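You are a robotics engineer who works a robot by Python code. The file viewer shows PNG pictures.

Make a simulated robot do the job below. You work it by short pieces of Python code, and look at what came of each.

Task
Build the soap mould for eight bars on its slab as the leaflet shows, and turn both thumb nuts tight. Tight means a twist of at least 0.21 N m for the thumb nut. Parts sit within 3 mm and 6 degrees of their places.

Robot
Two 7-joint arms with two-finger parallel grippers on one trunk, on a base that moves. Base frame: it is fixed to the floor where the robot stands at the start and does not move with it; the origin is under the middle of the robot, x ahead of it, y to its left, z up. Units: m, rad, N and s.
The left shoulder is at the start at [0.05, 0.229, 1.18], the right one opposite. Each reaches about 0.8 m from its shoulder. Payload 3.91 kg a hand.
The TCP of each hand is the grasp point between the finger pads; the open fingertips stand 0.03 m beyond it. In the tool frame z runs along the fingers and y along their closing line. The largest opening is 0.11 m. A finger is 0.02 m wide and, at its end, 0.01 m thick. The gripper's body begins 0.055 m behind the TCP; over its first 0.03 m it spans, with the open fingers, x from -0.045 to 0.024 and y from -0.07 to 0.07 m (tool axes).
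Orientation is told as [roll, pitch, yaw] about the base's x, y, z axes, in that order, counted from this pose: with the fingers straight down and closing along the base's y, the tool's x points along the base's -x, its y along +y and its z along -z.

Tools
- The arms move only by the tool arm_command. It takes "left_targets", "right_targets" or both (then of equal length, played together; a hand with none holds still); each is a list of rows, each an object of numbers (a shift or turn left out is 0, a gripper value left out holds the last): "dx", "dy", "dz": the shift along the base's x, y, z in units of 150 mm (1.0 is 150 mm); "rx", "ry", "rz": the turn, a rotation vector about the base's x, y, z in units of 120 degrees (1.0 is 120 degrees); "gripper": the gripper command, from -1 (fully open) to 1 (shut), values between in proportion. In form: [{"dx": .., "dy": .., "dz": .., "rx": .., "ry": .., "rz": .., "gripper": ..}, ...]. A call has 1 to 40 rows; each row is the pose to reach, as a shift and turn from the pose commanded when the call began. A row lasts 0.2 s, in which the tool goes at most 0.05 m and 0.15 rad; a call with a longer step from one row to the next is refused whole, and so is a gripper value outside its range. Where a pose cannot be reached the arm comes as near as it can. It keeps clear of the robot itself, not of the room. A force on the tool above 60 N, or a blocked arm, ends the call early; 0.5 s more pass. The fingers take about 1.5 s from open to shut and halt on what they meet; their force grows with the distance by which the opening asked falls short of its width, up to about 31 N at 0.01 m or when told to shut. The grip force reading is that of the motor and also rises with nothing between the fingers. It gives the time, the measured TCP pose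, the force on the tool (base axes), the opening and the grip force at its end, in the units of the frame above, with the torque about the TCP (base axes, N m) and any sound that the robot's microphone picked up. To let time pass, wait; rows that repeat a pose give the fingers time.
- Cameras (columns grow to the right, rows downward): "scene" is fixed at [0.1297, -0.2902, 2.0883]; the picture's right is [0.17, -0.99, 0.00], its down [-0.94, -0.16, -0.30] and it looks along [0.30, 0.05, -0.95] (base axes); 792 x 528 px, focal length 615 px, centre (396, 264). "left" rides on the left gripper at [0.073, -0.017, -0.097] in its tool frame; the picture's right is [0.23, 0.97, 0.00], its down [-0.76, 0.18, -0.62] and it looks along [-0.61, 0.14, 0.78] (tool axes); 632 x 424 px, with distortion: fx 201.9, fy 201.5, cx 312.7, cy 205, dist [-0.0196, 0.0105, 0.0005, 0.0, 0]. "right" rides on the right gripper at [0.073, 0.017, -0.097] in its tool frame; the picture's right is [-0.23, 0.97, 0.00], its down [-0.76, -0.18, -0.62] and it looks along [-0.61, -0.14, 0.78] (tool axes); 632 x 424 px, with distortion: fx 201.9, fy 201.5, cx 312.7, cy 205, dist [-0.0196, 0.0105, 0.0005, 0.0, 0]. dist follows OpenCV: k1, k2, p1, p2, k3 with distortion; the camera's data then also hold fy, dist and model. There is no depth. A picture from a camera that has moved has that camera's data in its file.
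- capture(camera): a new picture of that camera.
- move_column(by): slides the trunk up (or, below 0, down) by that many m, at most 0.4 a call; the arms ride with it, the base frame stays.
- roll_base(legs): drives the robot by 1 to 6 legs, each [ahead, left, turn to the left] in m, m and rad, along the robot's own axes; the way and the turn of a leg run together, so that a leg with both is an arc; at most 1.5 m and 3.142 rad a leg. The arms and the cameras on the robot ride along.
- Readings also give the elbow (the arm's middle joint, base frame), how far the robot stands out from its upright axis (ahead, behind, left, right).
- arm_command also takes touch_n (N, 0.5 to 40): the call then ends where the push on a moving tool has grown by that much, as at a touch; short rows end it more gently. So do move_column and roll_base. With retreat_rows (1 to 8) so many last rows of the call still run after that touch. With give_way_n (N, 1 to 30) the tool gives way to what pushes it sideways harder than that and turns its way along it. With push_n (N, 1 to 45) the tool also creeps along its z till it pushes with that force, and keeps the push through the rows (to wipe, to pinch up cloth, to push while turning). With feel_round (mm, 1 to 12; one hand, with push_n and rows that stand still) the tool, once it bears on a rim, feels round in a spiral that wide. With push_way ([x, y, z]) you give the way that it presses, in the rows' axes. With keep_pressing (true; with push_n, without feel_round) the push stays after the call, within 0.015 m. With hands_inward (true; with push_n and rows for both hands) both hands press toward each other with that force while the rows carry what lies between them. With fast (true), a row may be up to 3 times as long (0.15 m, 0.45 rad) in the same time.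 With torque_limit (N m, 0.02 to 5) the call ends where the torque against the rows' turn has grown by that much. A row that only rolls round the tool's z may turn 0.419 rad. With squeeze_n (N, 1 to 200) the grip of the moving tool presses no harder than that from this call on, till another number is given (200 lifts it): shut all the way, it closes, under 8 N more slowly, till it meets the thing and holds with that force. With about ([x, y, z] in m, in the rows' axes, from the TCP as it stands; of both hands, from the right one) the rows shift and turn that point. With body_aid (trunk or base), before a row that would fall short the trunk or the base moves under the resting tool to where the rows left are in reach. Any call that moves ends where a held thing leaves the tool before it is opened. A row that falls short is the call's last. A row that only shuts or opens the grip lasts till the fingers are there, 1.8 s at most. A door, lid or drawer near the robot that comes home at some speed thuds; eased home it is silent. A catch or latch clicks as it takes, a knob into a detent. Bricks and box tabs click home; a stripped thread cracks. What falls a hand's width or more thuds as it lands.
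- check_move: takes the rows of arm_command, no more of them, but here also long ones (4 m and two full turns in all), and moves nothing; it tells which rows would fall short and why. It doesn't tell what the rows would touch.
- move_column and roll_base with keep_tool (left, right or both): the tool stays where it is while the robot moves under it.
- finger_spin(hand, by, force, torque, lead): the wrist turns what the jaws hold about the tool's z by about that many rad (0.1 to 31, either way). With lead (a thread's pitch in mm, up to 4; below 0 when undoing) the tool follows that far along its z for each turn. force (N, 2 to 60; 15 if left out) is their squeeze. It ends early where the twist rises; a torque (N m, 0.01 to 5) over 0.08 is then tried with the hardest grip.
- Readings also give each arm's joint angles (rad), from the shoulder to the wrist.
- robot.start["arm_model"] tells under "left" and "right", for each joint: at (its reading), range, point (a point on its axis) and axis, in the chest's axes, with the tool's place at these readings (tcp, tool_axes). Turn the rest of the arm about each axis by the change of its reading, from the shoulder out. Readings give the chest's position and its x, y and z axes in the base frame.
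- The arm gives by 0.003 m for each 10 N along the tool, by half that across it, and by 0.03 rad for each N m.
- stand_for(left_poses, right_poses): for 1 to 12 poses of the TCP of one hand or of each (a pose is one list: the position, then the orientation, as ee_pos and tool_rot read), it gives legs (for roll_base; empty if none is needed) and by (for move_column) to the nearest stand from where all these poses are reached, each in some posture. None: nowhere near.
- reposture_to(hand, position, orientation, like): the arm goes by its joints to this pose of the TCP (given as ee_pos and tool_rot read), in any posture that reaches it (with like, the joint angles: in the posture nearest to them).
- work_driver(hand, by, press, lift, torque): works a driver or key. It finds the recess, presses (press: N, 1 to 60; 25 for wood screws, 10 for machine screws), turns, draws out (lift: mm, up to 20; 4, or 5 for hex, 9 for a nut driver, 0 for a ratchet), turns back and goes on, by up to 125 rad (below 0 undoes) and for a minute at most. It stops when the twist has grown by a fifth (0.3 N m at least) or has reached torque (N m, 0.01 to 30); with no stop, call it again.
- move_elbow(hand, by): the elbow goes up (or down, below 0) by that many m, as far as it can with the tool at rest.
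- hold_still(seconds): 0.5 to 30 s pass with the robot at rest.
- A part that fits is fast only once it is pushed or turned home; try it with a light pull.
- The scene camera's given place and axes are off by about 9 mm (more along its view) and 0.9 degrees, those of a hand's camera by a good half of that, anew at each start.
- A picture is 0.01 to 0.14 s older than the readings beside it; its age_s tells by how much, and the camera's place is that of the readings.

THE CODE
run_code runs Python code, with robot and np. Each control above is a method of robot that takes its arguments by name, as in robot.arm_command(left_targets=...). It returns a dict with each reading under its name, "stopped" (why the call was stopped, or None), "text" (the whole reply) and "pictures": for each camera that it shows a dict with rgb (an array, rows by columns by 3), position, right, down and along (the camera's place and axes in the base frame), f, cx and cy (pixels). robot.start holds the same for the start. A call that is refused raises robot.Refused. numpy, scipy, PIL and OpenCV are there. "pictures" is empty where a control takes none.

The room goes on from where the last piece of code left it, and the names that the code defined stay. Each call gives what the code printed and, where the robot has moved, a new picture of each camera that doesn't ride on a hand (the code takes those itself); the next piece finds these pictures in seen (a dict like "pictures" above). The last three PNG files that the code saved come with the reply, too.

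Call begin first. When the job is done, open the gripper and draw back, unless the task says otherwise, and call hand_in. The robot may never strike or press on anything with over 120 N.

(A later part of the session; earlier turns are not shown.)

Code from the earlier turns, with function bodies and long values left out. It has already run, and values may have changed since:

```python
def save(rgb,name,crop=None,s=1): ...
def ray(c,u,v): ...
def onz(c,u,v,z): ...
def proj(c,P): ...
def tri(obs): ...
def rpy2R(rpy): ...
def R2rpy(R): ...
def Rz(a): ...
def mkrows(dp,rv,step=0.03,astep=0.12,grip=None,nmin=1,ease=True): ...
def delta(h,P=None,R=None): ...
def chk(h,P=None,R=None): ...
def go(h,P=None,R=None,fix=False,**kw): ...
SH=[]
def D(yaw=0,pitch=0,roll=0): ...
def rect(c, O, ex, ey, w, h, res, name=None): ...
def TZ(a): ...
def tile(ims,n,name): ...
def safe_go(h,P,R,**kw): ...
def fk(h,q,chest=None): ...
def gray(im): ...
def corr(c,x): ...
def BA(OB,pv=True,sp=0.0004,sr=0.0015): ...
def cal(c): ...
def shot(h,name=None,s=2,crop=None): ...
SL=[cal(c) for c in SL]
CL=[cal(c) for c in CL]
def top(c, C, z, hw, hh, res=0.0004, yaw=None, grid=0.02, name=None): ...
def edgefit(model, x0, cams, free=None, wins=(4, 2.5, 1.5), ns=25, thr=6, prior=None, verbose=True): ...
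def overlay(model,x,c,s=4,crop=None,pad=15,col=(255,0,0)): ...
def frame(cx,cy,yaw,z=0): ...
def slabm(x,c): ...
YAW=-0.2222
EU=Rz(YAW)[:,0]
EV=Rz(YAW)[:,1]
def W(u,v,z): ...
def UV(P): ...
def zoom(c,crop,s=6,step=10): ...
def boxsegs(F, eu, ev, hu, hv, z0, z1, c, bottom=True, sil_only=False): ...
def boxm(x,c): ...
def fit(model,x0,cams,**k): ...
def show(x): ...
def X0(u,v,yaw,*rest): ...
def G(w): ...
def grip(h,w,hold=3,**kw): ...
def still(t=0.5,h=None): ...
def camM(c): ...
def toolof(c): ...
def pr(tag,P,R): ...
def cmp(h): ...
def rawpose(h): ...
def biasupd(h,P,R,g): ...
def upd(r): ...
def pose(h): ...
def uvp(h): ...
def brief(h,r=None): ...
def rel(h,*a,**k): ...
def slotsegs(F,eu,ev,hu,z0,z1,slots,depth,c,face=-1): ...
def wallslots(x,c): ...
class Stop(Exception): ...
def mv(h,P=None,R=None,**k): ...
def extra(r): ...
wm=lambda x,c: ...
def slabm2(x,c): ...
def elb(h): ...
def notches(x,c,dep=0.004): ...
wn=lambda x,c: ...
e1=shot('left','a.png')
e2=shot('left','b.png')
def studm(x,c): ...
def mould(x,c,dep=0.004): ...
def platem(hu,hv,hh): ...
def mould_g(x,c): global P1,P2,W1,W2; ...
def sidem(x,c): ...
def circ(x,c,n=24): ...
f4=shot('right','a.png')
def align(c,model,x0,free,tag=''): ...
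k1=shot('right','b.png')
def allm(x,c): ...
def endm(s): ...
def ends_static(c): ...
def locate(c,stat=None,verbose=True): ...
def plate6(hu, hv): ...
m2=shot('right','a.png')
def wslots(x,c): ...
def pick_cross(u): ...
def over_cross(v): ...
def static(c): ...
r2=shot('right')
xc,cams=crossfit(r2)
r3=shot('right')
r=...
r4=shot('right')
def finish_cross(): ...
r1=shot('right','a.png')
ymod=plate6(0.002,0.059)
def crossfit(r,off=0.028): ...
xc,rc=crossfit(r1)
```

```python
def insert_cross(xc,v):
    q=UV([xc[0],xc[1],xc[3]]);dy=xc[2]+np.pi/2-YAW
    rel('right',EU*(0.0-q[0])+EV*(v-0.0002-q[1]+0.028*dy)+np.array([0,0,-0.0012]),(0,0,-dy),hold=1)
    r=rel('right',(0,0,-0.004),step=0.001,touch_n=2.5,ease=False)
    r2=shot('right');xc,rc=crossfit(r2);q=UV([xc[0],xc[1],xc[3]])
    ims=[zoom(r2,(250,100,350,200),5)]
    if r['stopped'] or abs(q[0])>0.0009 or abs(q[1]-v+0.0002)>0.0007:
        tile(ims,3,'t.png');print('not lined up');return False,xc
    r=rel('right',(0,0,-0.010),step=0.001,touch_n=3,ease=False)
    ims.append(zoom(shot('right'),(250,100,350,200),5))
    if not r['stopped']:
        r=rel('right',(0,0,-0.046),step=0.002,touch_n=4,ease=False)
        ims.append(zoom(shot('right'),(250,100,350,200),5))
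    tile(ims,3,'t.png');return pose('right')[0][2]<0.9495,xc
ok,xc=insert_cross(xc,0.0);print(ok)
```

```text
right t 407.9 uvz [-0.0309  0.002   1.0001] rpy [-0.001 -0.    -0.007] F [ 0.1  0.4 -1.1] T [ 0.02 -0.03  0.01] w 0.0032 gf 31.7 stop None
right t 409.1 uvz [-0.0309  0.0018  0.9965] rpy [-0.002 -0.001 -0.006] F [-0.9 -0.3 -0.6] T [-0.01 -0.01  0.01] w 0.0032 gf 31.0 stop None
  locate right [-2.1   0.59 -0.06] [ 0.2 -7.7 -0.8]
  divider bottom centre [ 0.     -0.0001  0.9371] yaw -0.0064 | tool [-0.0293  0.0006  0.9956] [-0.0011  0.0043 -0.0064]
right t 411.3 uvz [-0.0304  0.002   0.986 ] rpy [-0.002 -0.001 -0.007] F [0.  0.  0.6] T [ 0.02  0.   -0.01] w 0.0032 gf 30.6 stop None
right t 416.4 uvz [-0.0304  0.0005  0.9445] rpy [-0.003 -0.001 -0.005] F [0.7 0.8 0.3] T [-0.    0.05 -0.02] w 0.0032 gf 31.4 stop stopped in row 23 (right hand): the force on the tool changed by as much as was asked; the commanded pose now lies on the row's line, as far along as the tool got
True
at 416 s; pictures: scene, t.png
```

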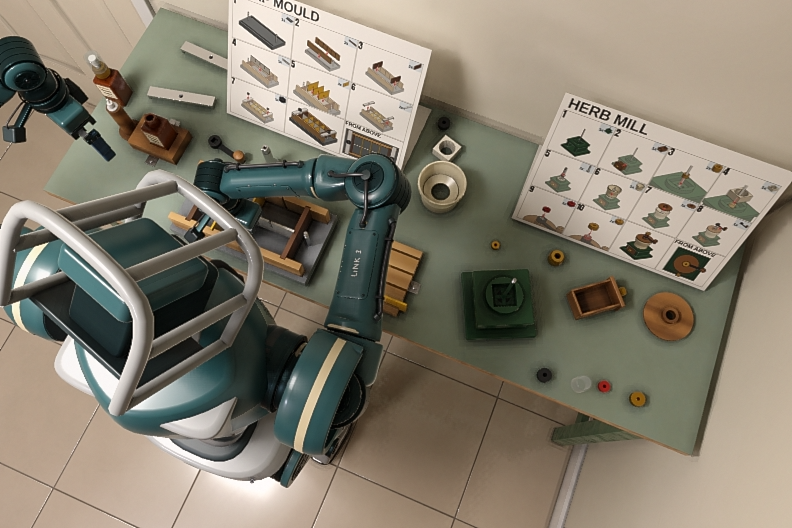

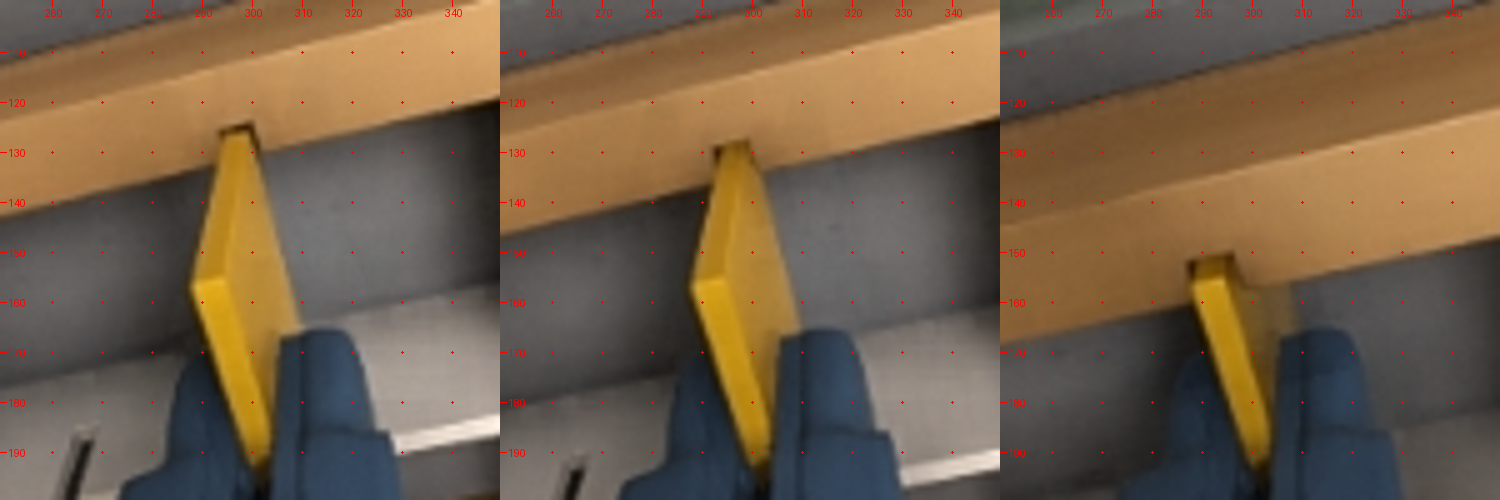

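```python
finish_cross()
mv('right',W(0.0,-0.12,1.05),D(yaw=0.3))
r=upd(robot.roll_base(legs=[[-0.05,0,0]]));print(r['stopped'],UV([*r['robot x, y, heading'][:2],0]),r['robot x, y, heading'][2]-YAW);extra(r)
still(0.5)
mv('right',W(-0.02,-0.31,1.03),D(yaw=0.3),hold=1);elb('right')
k4=shot('right')
x_=fit(boxm,X0(-0.049,-0.3047,0,0.002,0.059,0.864,0.915),[k4],wins=(3,2,1.2),free=[0,1,2]);show(x_)
g1=pick_cross(-0.0492)
over_cross(-0.05)
r1=shot('right','a.png')
xc,rc=crossfit(r1)
tile([overlay(lambda x,c:static(c)+ymod(xc,c),None,rc,7,crop=(250,100,350,200)),zoom(r1,(250,100,350,200),7)],2,'t.png')
```

```text
right t 418.0 uvz [-0.0298  0.0002  0.9441] rpy [-0.002 -0.001 -0.006] F [0.3 0.5 0.5] T [0.03 0.01 0.02] w 0.0032 gf 30.8 stop stopped in row 5 (right hand): the force on the tool changed by as much as was asked; the commanded pose now lies on the row's line, as far along as the tool got
right t 418.9 uvz [-0.0302  0.0001  0.9441] rpy [-0.002  0.001 -0.007] F [-0.  -0.1 -0. ] T [ 0.02 -0.01  0.03] w 0.016 gf 0.1 stop None
right t 421.2 uvz [-0.0308 -0.0001  1.0305] rpy [-0.002 -0.002 -0.004] F [-0.4 -0.2 -0.5] T [-0.01  0.01  0.01] w 0.016 gf 0.0 stop None
right t 423.0 uvz [-0.0003 -0.1176  1.0507] rpy [ 0.002 -0.001  0.297] F [0.8 0.4 0.2] T [0.   0.   0.02] w 0.016 gf 0.0 stop None
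None [-0.3761 -0.1119  0.    ] -0.001799999999999996
right t 426.9 uvz [-0.0195 -0.3099  1.0298] rpy [ 0.001 -0.     0.297] F [0.  0.  0.5] T [ 0.01 -0.04 -0.02] w 0.016 gf 0.1 stop None
  elbow [-0.1389 -0.5826  1.2418] [1.815, 0.976, -1.77, 2.222, 1.681, -1.491, 0.93]
n 76 med res 0.158 x [ 0.4378 -0.2173 -0.2223  0.002   0.059   0.864   0.915 ]
  uv [-0.0498 -0.3054] yaw-YAW -0.0001 rest [0.002 0.059 0.864 0.915]
right t 428.9 uvz [-0.0501 -0.2515  1.0298] rpy [ 0.002 -0.005  0.902] F [ 0.9 -0.7  0.9] T [0.01 0.02 0.01] w 0.0199 gf 0.1 stop None
right t 431.0 uvz [-0.049  -0.3322  0.9851] rpy [-0.004 -0.001  1.573] F [ 0.1 -0.3 -0.6] T [-0.01  0.04  0.  ] w 0.0199 gf 0.0 stop None
  elbow [-0.1685 -0.6072  1.2154] [1.723, 1.096, -1.834, 2.337, 1.529, -1.428, -0.339]
right t 432.6 uvz [-0.0491 -0.333   0.9547] rpy [0.004 0.003 1.572] F [0.3 0.8 0.3] T [ 0.01 -0.01 -0.03] w 0.0199 gf 0.0 stop None
right t 434.6 uvz [-0.0483 -0.3334  0.9225] rpy [-0.005 -0.002  1.571] F [ 0.2 -0.2 -0.2] T [0.02 0.04 0.02] w 0.0199 gf 0.0 stop None
right t 435.7 uvz [-0.0479 -0.3339  0.9226] rpy [-0.004 -0.001  1.569] F [-0.3 -0.2 -0.1] T [-0.03  0.02 -0.01] w 0.003 gf 31.3 stop None
right t 437.3 uvz [-0.0485 -0.3331  0.9311] rpy [-0.004 -0.001  1.571] F [-1.7  1.6 -0.7] T [-0.    0.02  0.01] w 0.003 gf 31.4 stop None
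right t 439.7 uvz [-0.0485 -0.3335  0.9632] rpy [-0.004 -0.     1.571] F [-0.1 -0.   0.3] T [-0.02 -0.    0.04] w 0.003 gf 31.0 stop None
right t 441.6 uvz [-0.0492 -0.3326  1.028 ] rpy [0.    0.002 1.571] F [-0.5  0.2 -0.9] T [-0.   -0.03 -0.03] w 0.003 gf 30.6 stop None
right t 444.7 uvz [-0.0101 -0.1799  1.0281] rpy [0.001 0.001 0.596] F [ 0.4 -0.7 -0.1] T [0.03 0.01 0.02] w 0.003 gf 30.9 stop None
right t 447.3 uvz [-0.0288 -0.0501  1.0277] rpy [ 0.    -0.001 -0.001] F [-0.5  0.4  0.5] T [-0.02 -0.01  0.01] w 0.003 gf 31.6 stop None
  elbow [-0.0254 -0.347   1.2676] [1.815, 0.089, -1.735, 1.785, 1.782, -1.382, 1.656]
right t 448.9 uvz [-0.0271 -0.0491  1.0018] rpy [-0.    -0.002 -0.   ] F [ 0.6  0.1 -0.2] T [-0.01  0.01 -0.03] w 0.003 gf 30.7 stop None
  locate right [-1.73  0.51  0.23] [ 1.2 -4.8 -0.2]
  divider bottom centre [ 0.0035 -0.0502  0.9419] yaw 0.0021 | tool [-0.0254 -0.0501  1.0007] [0.0008 0.0036 0.0021]
at 449 s; pictures: scene, a.png, t.png
```

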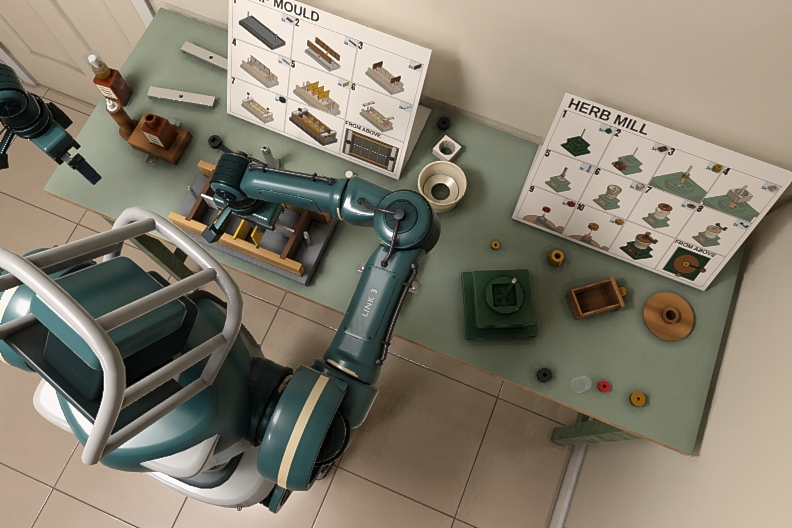

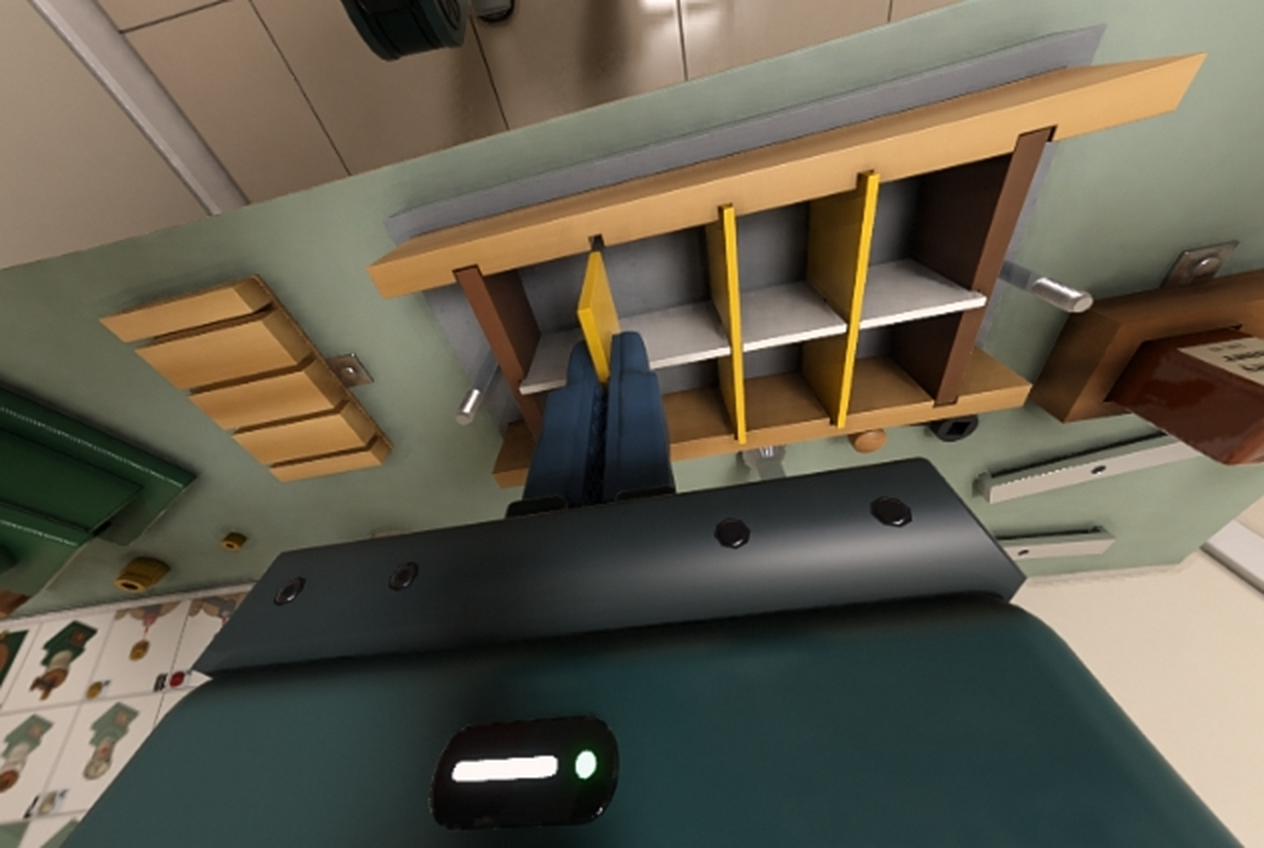

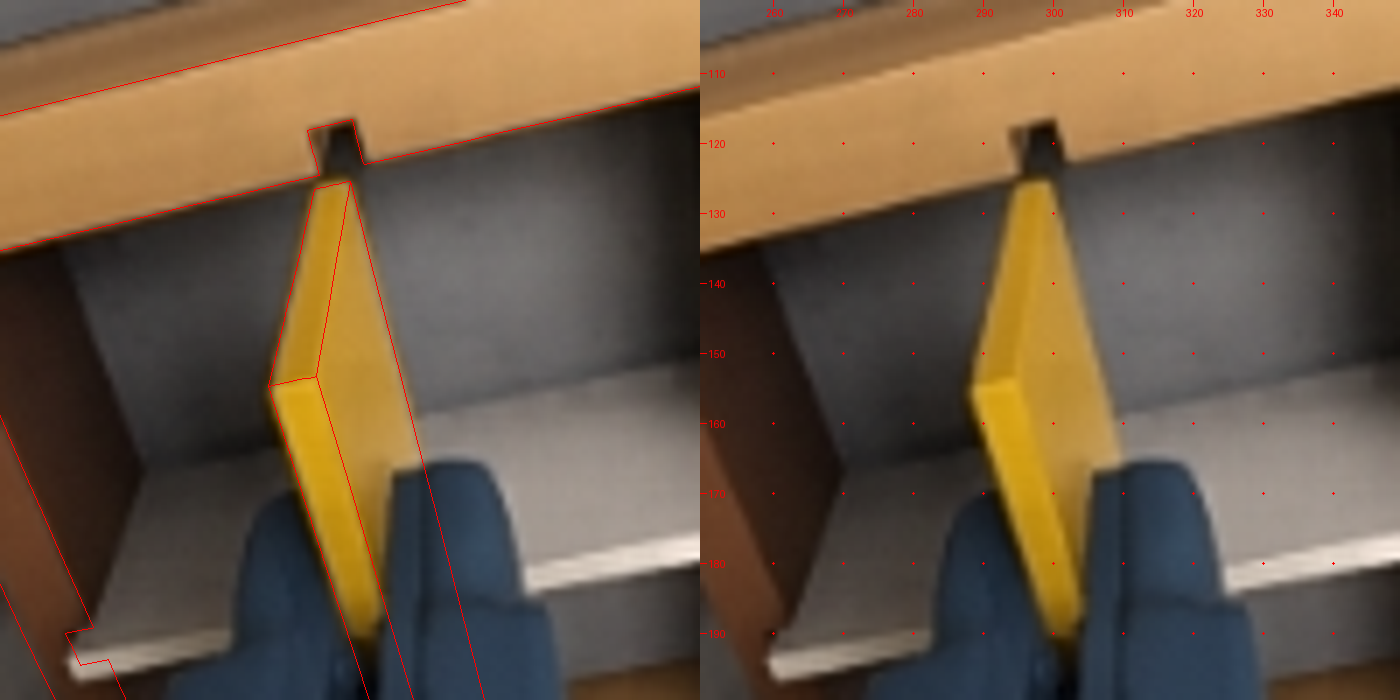

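```python
xc[2]=YAW-np.pi/2
ok,xc=insert_cross(xc,-0.05);print(ok)
```

```text
right t 449.4 uvz [-0.0305 -0.049   0.9999] rpy [-0.001 -0.003 -0.001] F [ 0.1 -0.6  0.2] T [0. 0. 0.] w 0.003 gf 30.9 stop None
right t 450.6 uvz [-0.0313 -0.0498  0.9954] rpy [-0.001 -0.001  0.002] F [-0.2  0.2 -0.8] T [ 0.    0.   -0.03] w 0.003 gf 31.0 stop None
  locate right [-1.93 -0.66  0.14] [ 1.7 -4.6 -0.8]
  divider bottom centre [-0.0002 -0.0509  0.935 ] yaw 0.0017 | tool [-0.0296 -0.0506  0.995 ] [-0.0006  0.0034  0.0017]
not lined up
False
at 451 s; pictures: scene, t.png
```

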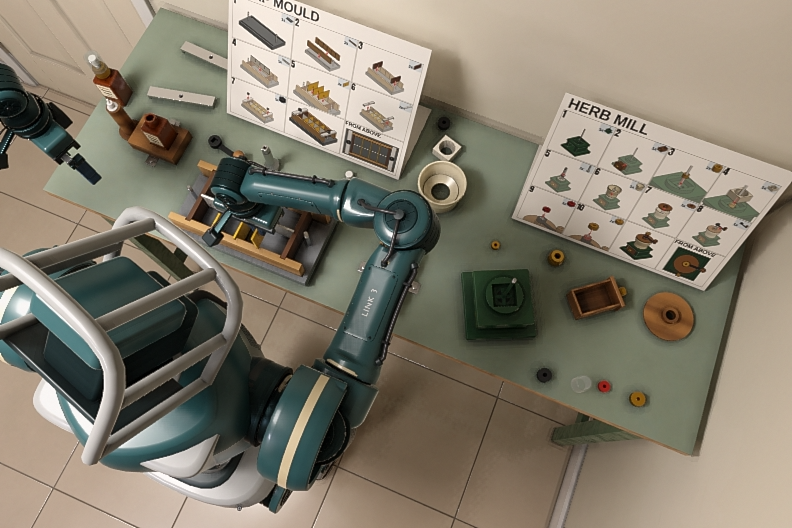

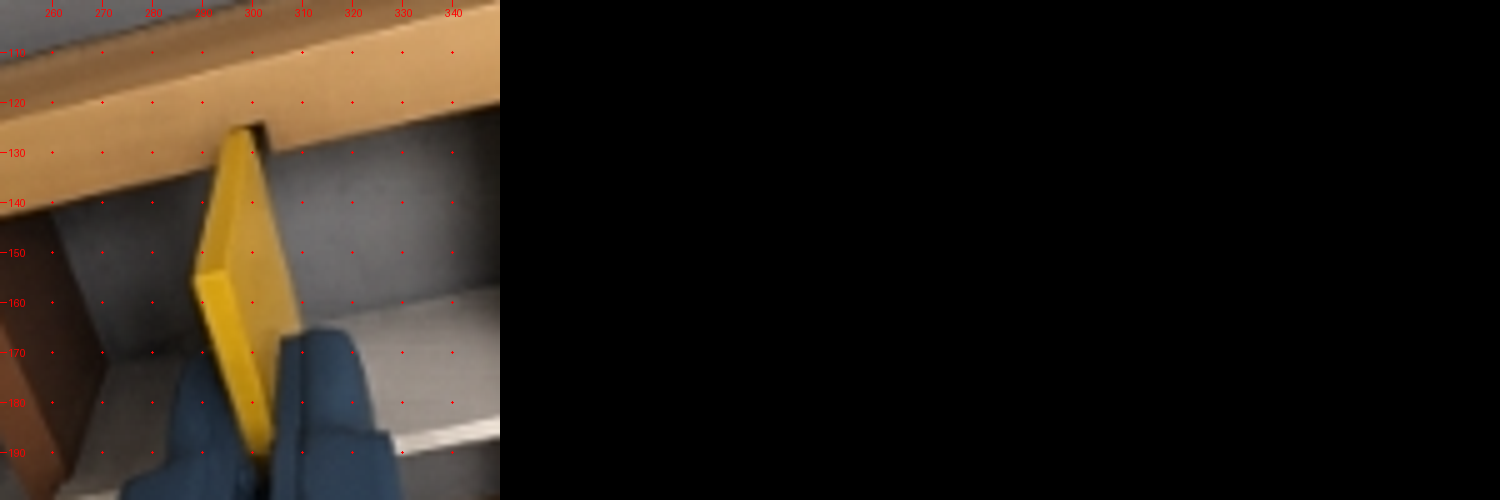

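```python
rel('right',EV*0.001+EU*0.0002+np.array([0,0,0.0012]),hold=1)
r2=shot('right');xc,rc=crossfit(r2);q=UV([xc[0],xc[1],xc[3]])
ims=[zoom(r2,(250,100,350,200),5)]
if abs(q[0])<0.0009 and abs(q[1]+0.05)<0.0006:
    r=rel('right',(0,0,-0.010),step=0.001,touch_n=3,ease=False)
    ims.append(zoom(shot('right'),(250,100,350,200),5))
    if not r['stopped']:
        r=rel('right',(0,0,-0.048),step=0.002,touch_n=4,ease=False)
        ims.append(zoom(shot('right'),(250,100,350,200),5))
tile(ims,3,'t.png')
```

```text
right t 451.0 uvz [-0.0304 -0.0483  0.9962] rpy [-0.001 -0.002 -0.   ] F [-0.6 -0.2 -0.1] T [-0.    0.01 -0.02] w 0.003 gf 31.3 stop None
  locate right [-1.15  0.07 -0.43] [ 1.  -6.1  0.6]
  divider bottom centre [-0.0001 -0.0497  0.9367] yaw 0.0016 | tool [-0.029  -0.0495  0.9957] [-0.0003  0.0044  0.0016]
right t 453.3 uvz [-0.0299 -0.0487  0.9864] rpy [-0.001 -0.003  0.   ] F [ 0.3 -0.1 -1.4] T [-0.01 -0.01  0.01] w 0.003 gf 31.1 stop None
right t 458.2 uvz [-0.029  -0.0475  0.9475] rpy [-0.    -0.003  0.001] F [ 0.1 -0.2 -0.3] T [-0.01 -0.05  0.  ] w 0.003 gf 31.2 stop stopped in row 22 (right hand): the force on the tool changed by as much as was asked; the commanded pose now lies on the row's line, as far along as the tool got
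at 458 s; pictures: scene, t.png
```

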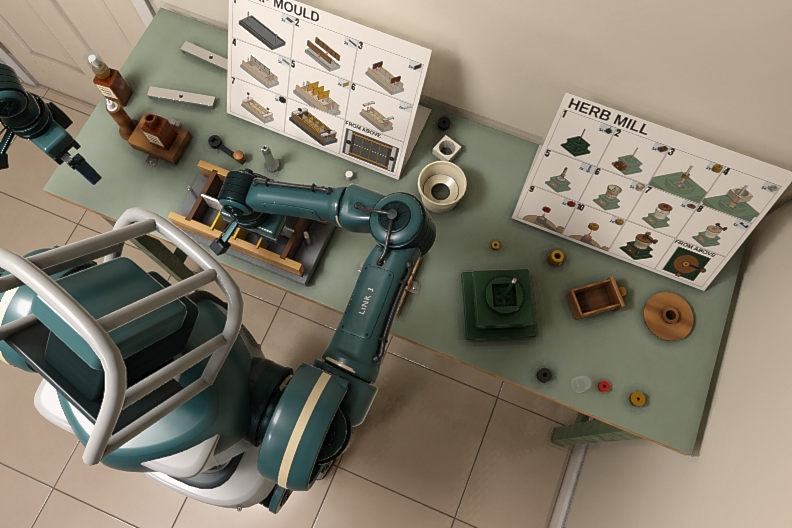

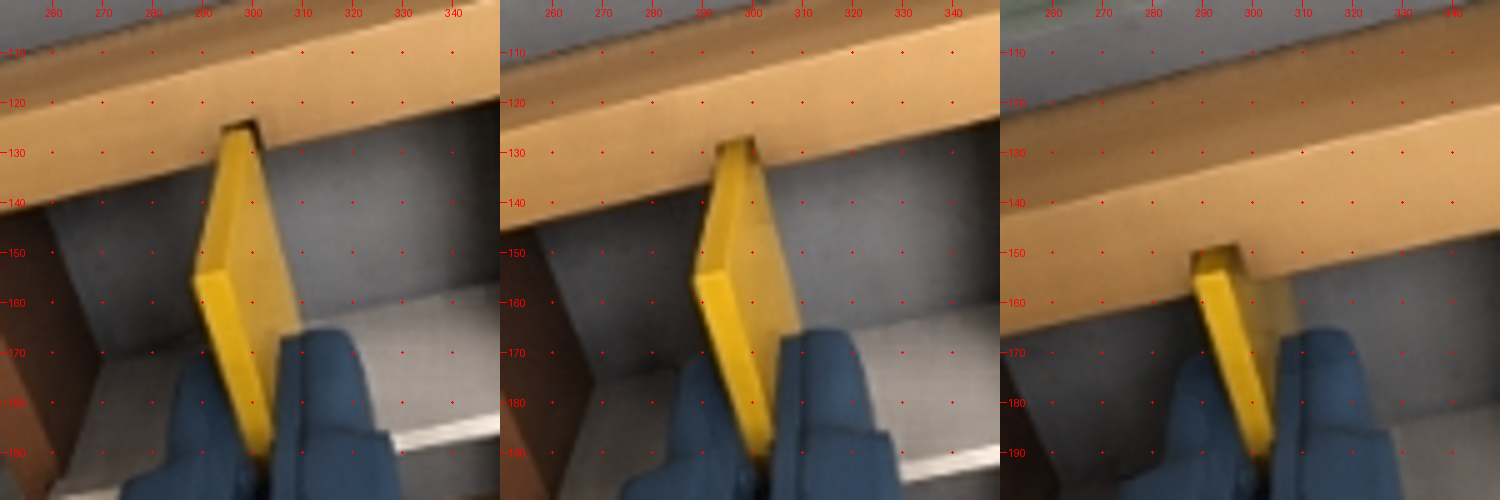

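```python
finish_cross()
mv('right',W(0.03,-0.04,1.04),D(yaw=0.2),grip=-1,hold=2)
m3=shot('right','a.png')
mv('right',W(-0.02,-0.30,1.12),D(yaw=0.2))
mv('left',W(-0.02,0.22,1.12),D(yaw=-0.2))
r=upd(robot.roll_base(legs=[[0.11,0.09,0]]));print(r['stopped'],UV([*r['robot x, y, heading'][:2],0]),r['robot x, y, heading'][2]-YAW);extra(r)
still(0.5)
safe_go('left',W(0.22,0.28,1.10),D(yaw=-0.1),hold=1);elb('left')
n1=shot('left','b.png')
```

```text
right t 459.8 uvz [-0.0296 -0.0473  0.9474] rpy [-0.    -0.002  0.001] F [-0.1  0.4  0.5] T [ 0.   -0.05  0.03] w 0.003 gf 31.3 stop stopped in row 5 (right hand): the force on the tool changed by as much as was asked; the commanded pose now lies on the row's line, as far along as the tool got
right t 460.7 uvz [-0.0295 -0.0473  0.9475] rpy [-0.    -0.002  0.001] F [ 0.3  0.  -0.1] T [ 0.01  0.   -0.02] w 0.016 gf 0.1 stop None
right t 462.9 uvz [-0.0301 -0.0477  1.0296] rpy [-0.001 -0.003 -0.   ] F [-0.4 -1.9  0.5] T [-0.02  0.02  0.03] w 0.016 gf 0.1 stop None
right t 464.5 uvz [ 0.028  -0.0415  1.0402] rpy [0.001 0.    0.203] F [-0.  -0.2 -0.1] T [0.   0.   0.01] w 0.1101 gf 0.1 stop None
right t 467.3 uvz [-0.0184 -0.3002  1.1193] rpy [ 0.003 -0.002  0.203] F [0.1 0.8 0.1] T [ 0.01 -0.06  0.  ] w 0.1101 gf 0.0 stop None
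left t 468.7 uvz [-0.0201  0.22    1.121 ] rpy [ 0.001  0.002 -0.202] F [-0.6 -1.1 -0.2] T [ 0.04  0.05 -0.01] w 0.1099 gf 0.0 stop None
None [-0.2633 -0.0197  0.    ] -0.001799999999999996
left t 473.1 uvz [0.2196 0.2802 1.1011] rpy [ 0.003  0.003 -0.099] F [ 0.8  0.1 -0.5] T [ 0.   -0.01  0.01] w 0.1099 gf 0.1 stop None
  elbow [-0.0031  0.4334  1.1676] [1.346, 0.867, -0.956, 1.618, 1.431, -2.018, 0.576]
at 473 s; pictures: scene, a.png, b.png
```

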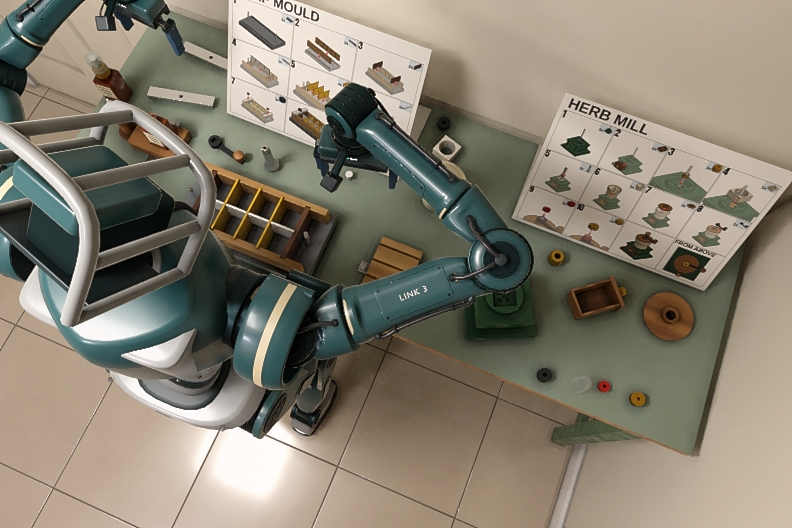

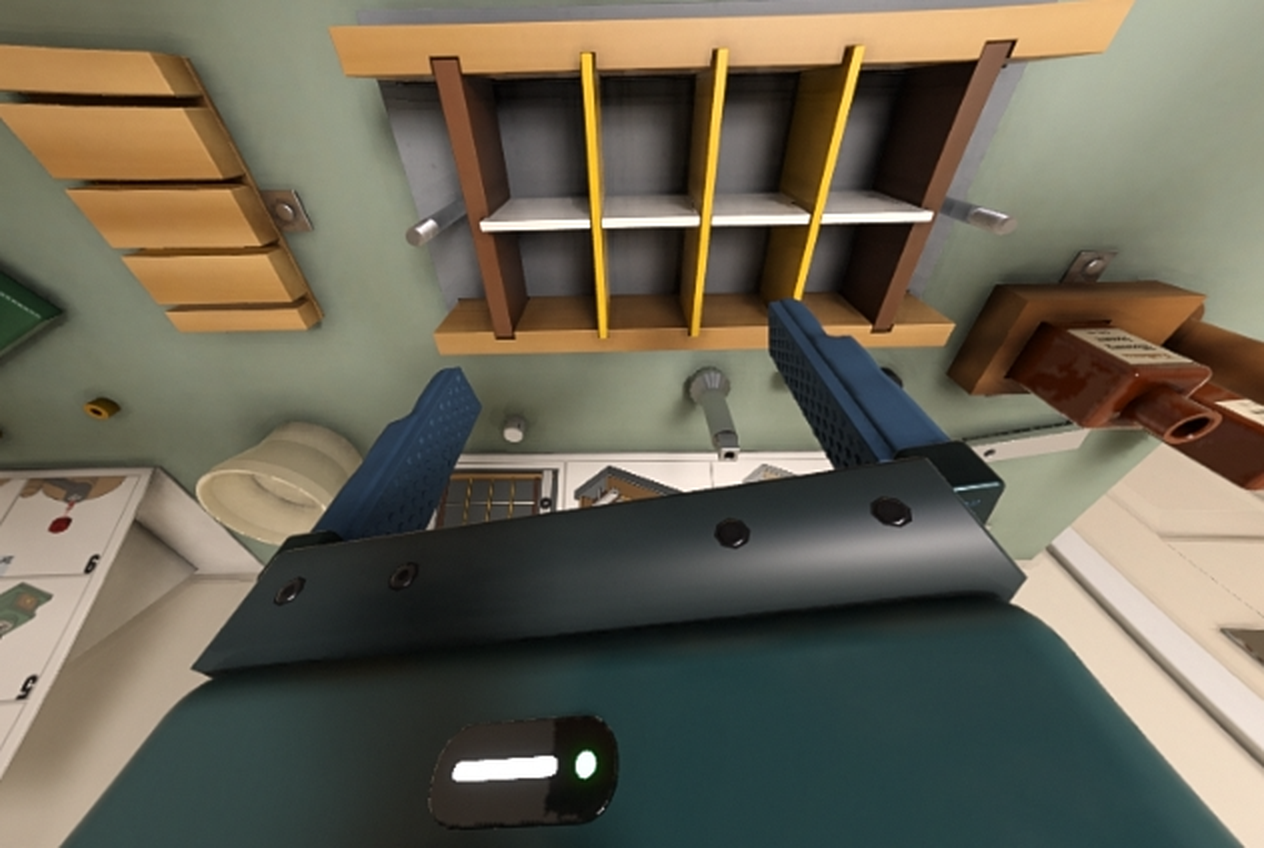

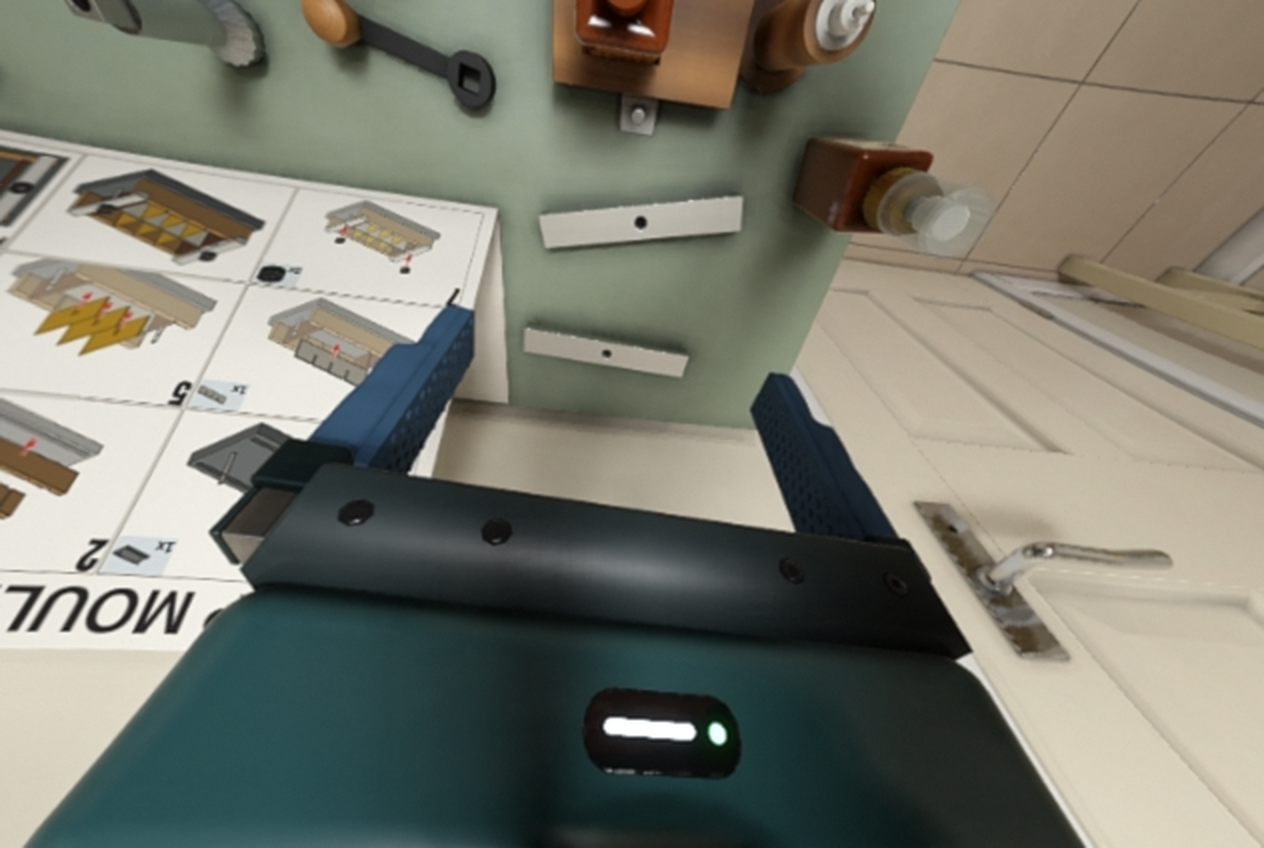

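```python
r=upd(robot.move_elbow(hand='left',by=0.10));elb('left')
safe_go('left',W(0.29,0.285,1.02),D(yaw=-0.1),grip=G(0.05),hold=2);elb('left')
n2=shot('left','a.png')
print('pump top',UV(tri([(n1,431,6),(e1,361.5,241),(SL[1],531,259)])[0]))
print('tall top',UV(tri([(n1,477,110),(SL[1],546,306),(CL[0],549,215)])[0]))
print('neck',UV(tri([(e1,282.5,233.5),(e2,162,174.5),(m3,597,212),(m2,588,218)])[0]))
print('holeA',UV(tri([(n1,320.5,111.5),(e1,305.5,237),(e2,172.5,191.5)])[0]),'holeB',UV(tri([(n1,303.5,176.5),(e2,125,217)])[0]))
print('leaf BL',UV(tri([(n1,248.5,104),(e2,98,133)])[0]),'back',UV(tri([(n1,254,201),(e2,44,195)])[0]))
```

```text
elbow [-0.0063  0.4358  1.1665] [1.346, 0.866, -0.956, 1.618, 1.431, -2.018, 0.578]
left t 476.1 uvz [0.2907 0.2857 1.0188] rpy [ 0.001  0.    -0.1  ] F [ 0.3  0.  -0.2] T [0.02 0.01 0.01] w 0.0494 gf 0.1 stop None
  elbow [0.0187 0.406  1.155 ] [1.346, 0.75, -1.169, 1.292, 1.34, -1.759, 0.387]
pump top [0.1005 0.3607 0.9787]
tall top [0.1636 0.4244 1.0059]
neck [0.0988 0.2654 0.9736]
holeA [0.2144 0.2918 0.8756] holeB [0.3311 0.2776 0.8758]
leaf BL [0.2202 0.1817 0.8657] back [0.4155 0.1792 0.859 ]
at 476 s; pictures: scene, a.png
```

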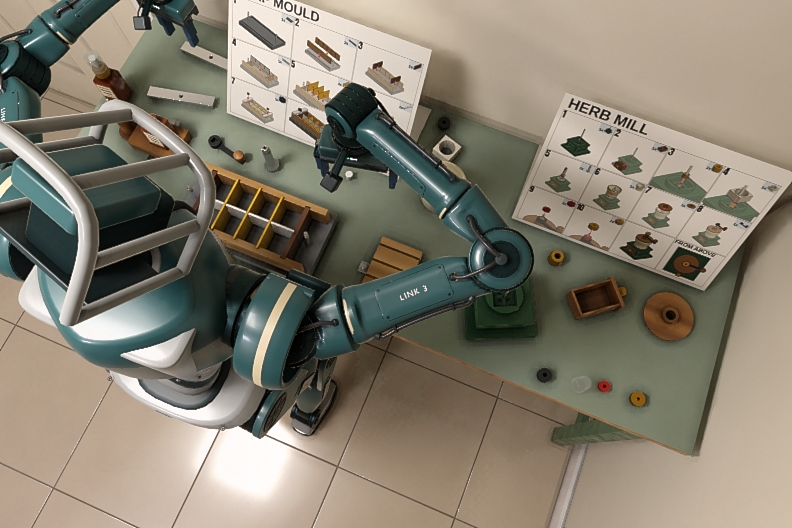

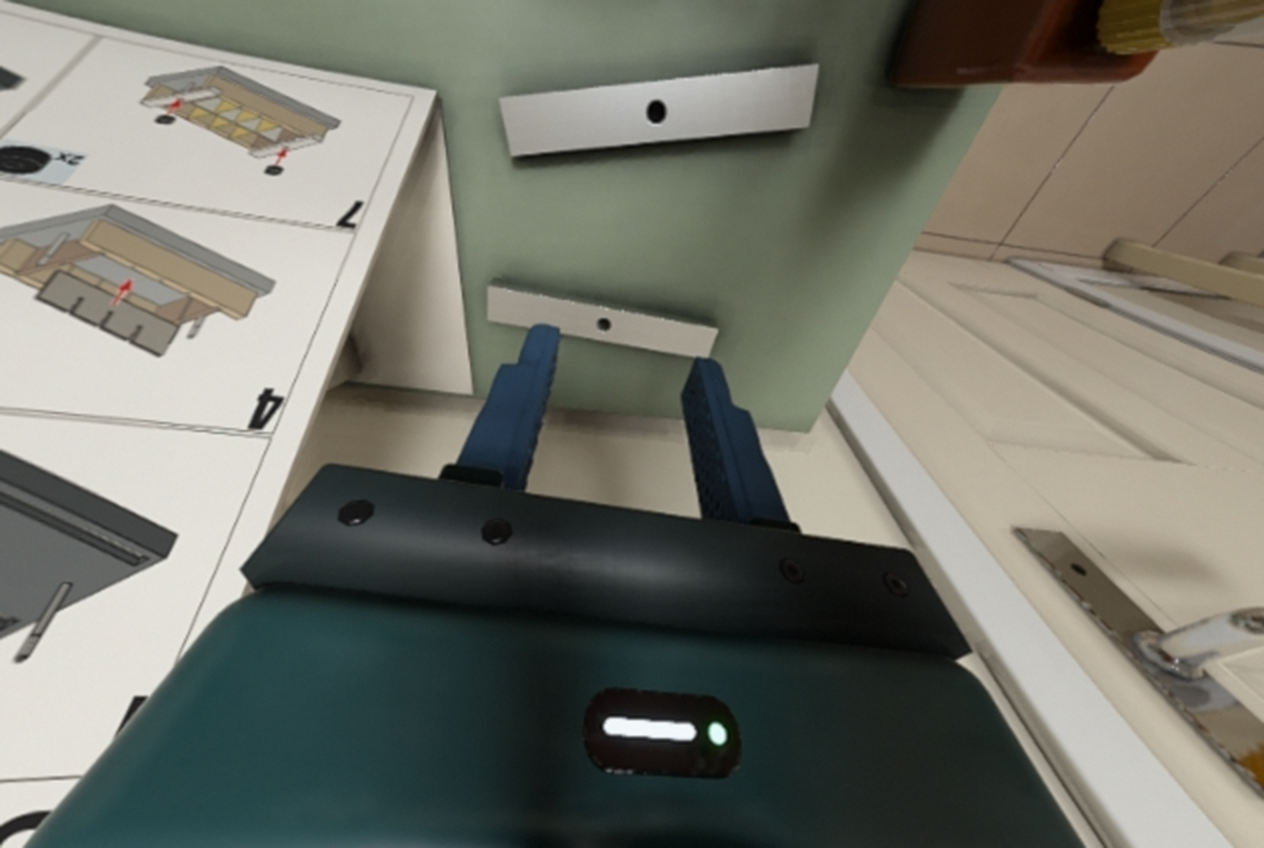

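```python
def barm(x,c):
    F,eu,ev=frame(x[0],x[1],x[2]);z=x[3];hu,hv,rh=x[4:7];S=[]
    for s in (1,-1): S+=[(F(s*hu,-hv,z),F(s*hu,hv,z),-s*eu),(F(-hu,s*hv,z),F(hu,s*hv,z),-s*ev)]
    a=np.linspace(0,2*np.pi,13)
    for i in range(12):
        am=(a[i]+a[i+1])/2
        S.append((F(rh*np.cos(a[i]),rh*np.sin(a[i]),z),F(rh*np.cos(a[i+1]),rh*np.sin(a[i+1]),z),eu*np.cos(am)+ev*np.sin(am)))
    return S
xbA=fit(barm,X0(0.2144,0.2918,0.24,0.876,0.012,0.076,0.0045),[n1,n2,k1 if False else e2],wins=(4,2,1.2));show(xbA)
xbB=fit(barm,X0(0.3311,0.2776,-0.05,0.876,0.012,0.076,0.0045),[n1,n2,e2],wins=(4,2,1.2));show(xbB)
tile([overlay(barm,xbA,n2,700),overlay(barm,xbB,n2,700),overlay(barm,xbA,n1,700),overlay(barm,xbB,n1,700)],2,'t.png')
cc=[c for c in SH if c.get('hand')=='left' and abs(UV(c['tcp'])[1]-0.1995)<0.003 and abs(c['tcp'][2]-0.991)<0.003][0]
tile([zoom(cc,(430,100,610,260),5),overlay(barm,xbB,CL[1],900,pad=10)],2,'t2.png')
```

```text
n 253 med res 0.214 x [ 0.827   0.3062 -0.0081  0.8749  0.0122  0.0762  0.0047]
  uv [0.2146 0.2909] yaw-YAW 0.2141 rest [0.8749 0.0122 0.0762 0.0047]
n 233 med res 0.226 x [ 0.9388  0.2661 -0.2916  0.8751  0.0123  0.0762  0.0045]
  uv [0.3324 0.2764] yaw-YAW -0.0694 rest [0.8751 0.0123 0.0762 0.0045]
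at 476 s; pictures: t.png, t2.png
```

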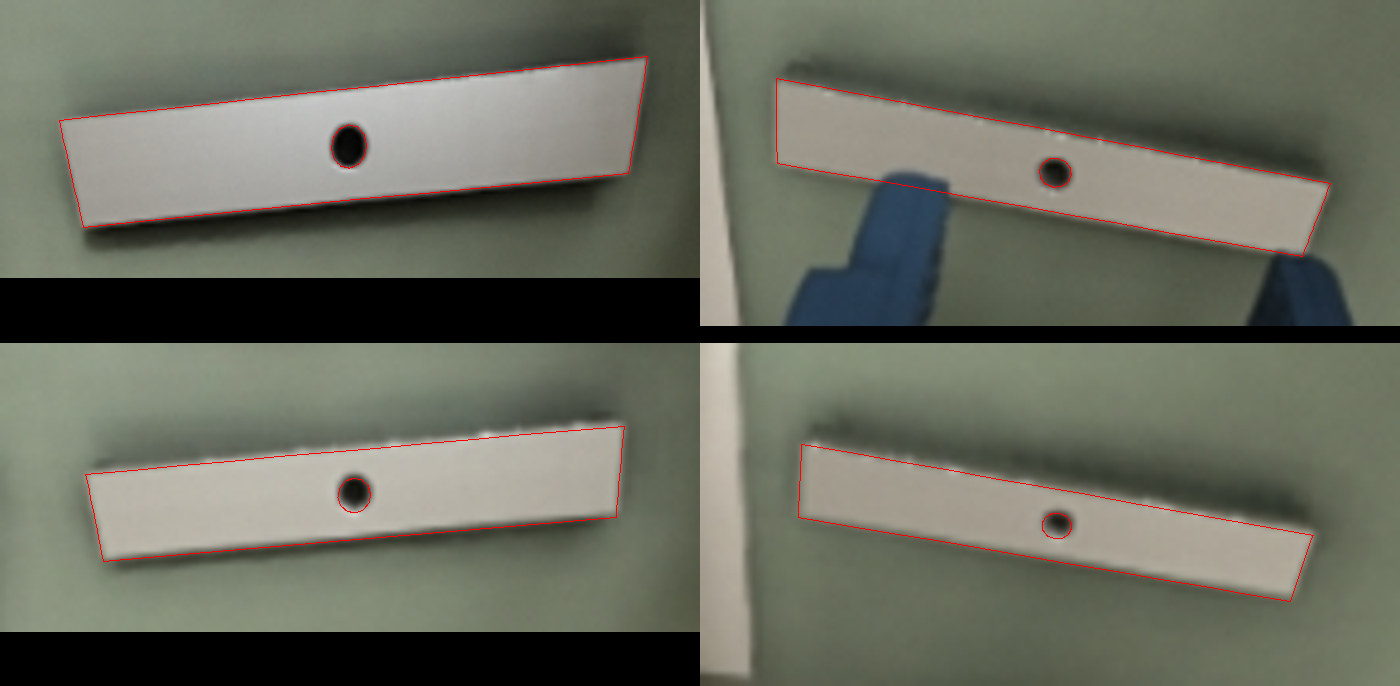

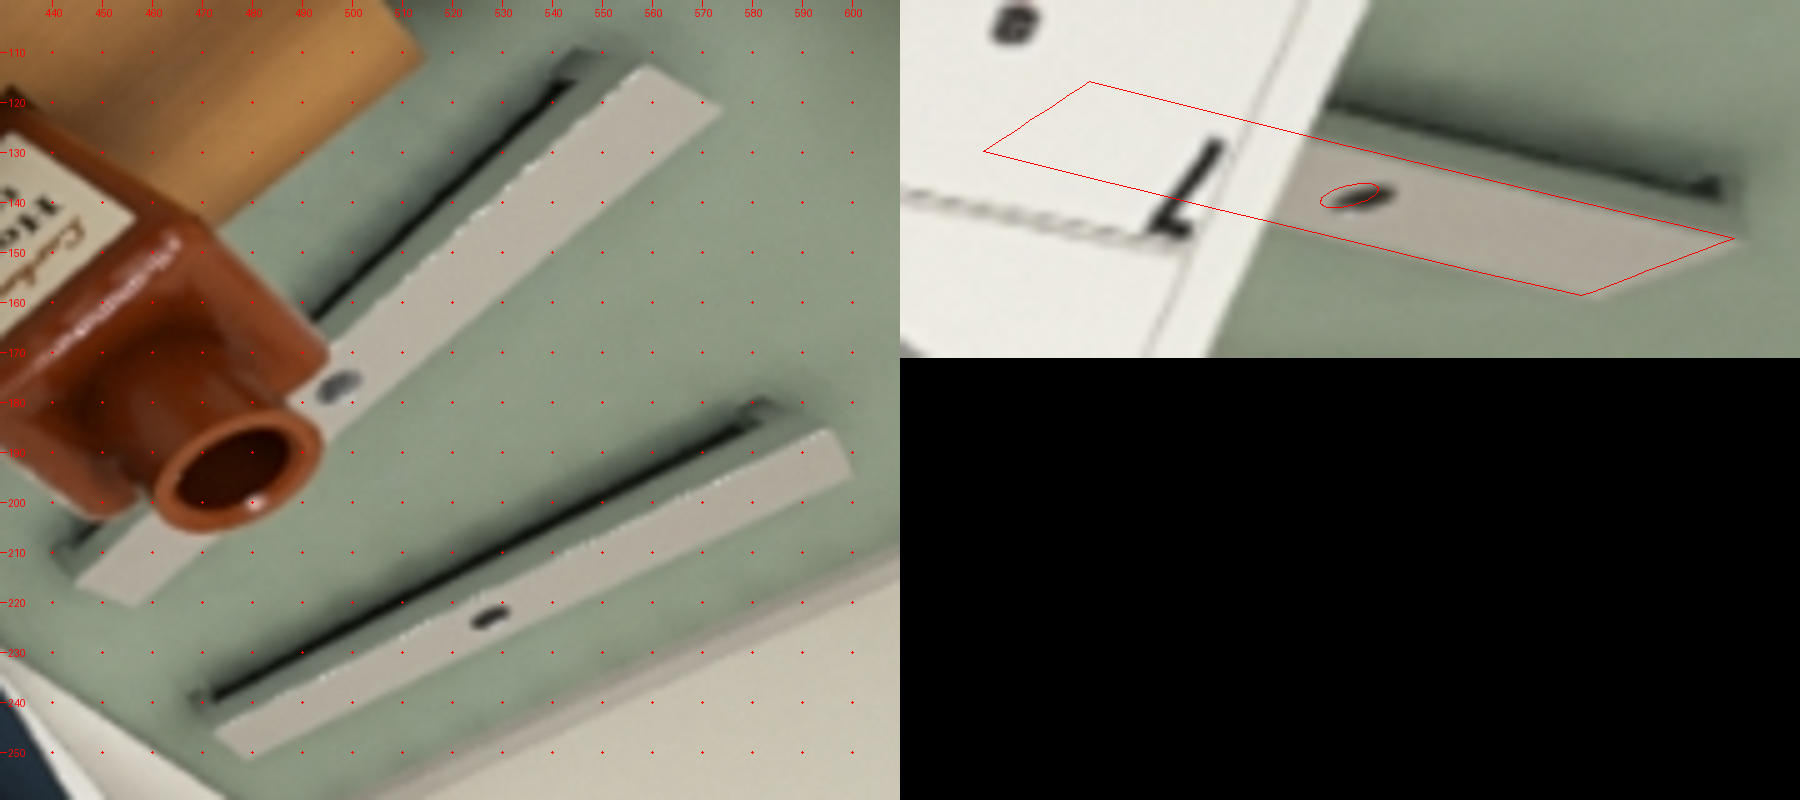

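```python
print('table back edge',UV(onz(n2,403,215.5,0.861)),UV(onz(n2,300,206,0.861)),UV(onz(f4,400,226,0.861)))
def bar_grasp(xb,off=0.02):
    y=xb[2]-YAW;c=UV([xb[0],xb[1],0])[:2];d=np.array([-np.sin(y),np.cos(y)])
    return c-off*d,D(yaw=y-np.pi/2)
gA,RA=bar_grasp(xbA)
mv('left',W(0.24,0.28,1.05),D(yaw=-0.5))
mv('left',W(*gA,1.03),RA,grip=G(0.042));elb('left')
mv('left',W(*gA,0.96),RA,step=0.012,touch_n=4,hold=1);elb('left')
n3=shot('left','a.png')
xx=fit(barm,xbA,[n3],free=[0,1,2],wins=(3,2,1.2));show(xx)
pr('cam',*toolof(n3))
```

```text
table back edge [0.4183 0.4603 0.861 ] [0.4206 0.2816 0.861 ] [ 0.413  -0.3565  0.861 ]
left t 477.6 uvz [0.239  0.2797 1.0508] rpy [ 0.002 -0.006 -0.502] F [ 1.  -0.4 -0.1] T [-0.02 -0.01 -0.04] w 0.0494 gf 0.0 stop None
left t 479.9 uvz [0.2188 0.2714 1.0297] rpy [-0.001  0.005 -1.352] F [0.4 0.4 0.1] T [-0.01 -0.01 -0.01] w 0.0415 gf 0.0 stop None
  elbow [-0.0181  0.4439  1.1622] [1.342, 0.929, -1.192, 1.67, 1.449, -1.78, -0.649]
left t 483.3 uvz [0.2176 0.2694 0.9607] rpy [ 0.001 -0.004 -1.362] F [0.5 0.6 0.1] T [-0.02 -0.02 -0.02] w 0.0415 gf 0.2 stop None
  elbow [-0.0265  0.4471  1.1413] [1.213, 0.935, -1.244, 1.662, 1.367, -1.618, -0.675]
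n 101 med res 0.103 x [ 0.8279  0.3053 -0.0095  0.8749  0.0122  0.0762  0.0047]
  uv [0.2156 0.2903] yaw-YAW 0.2127 rest [0.8749 0.0122 0.0762 0.0047]
  cam   [0.2194 0.2701 0.9601] [ 0.0024 -0.0031 -1.3607]
at 483 s; pictures: scene, a.png
```

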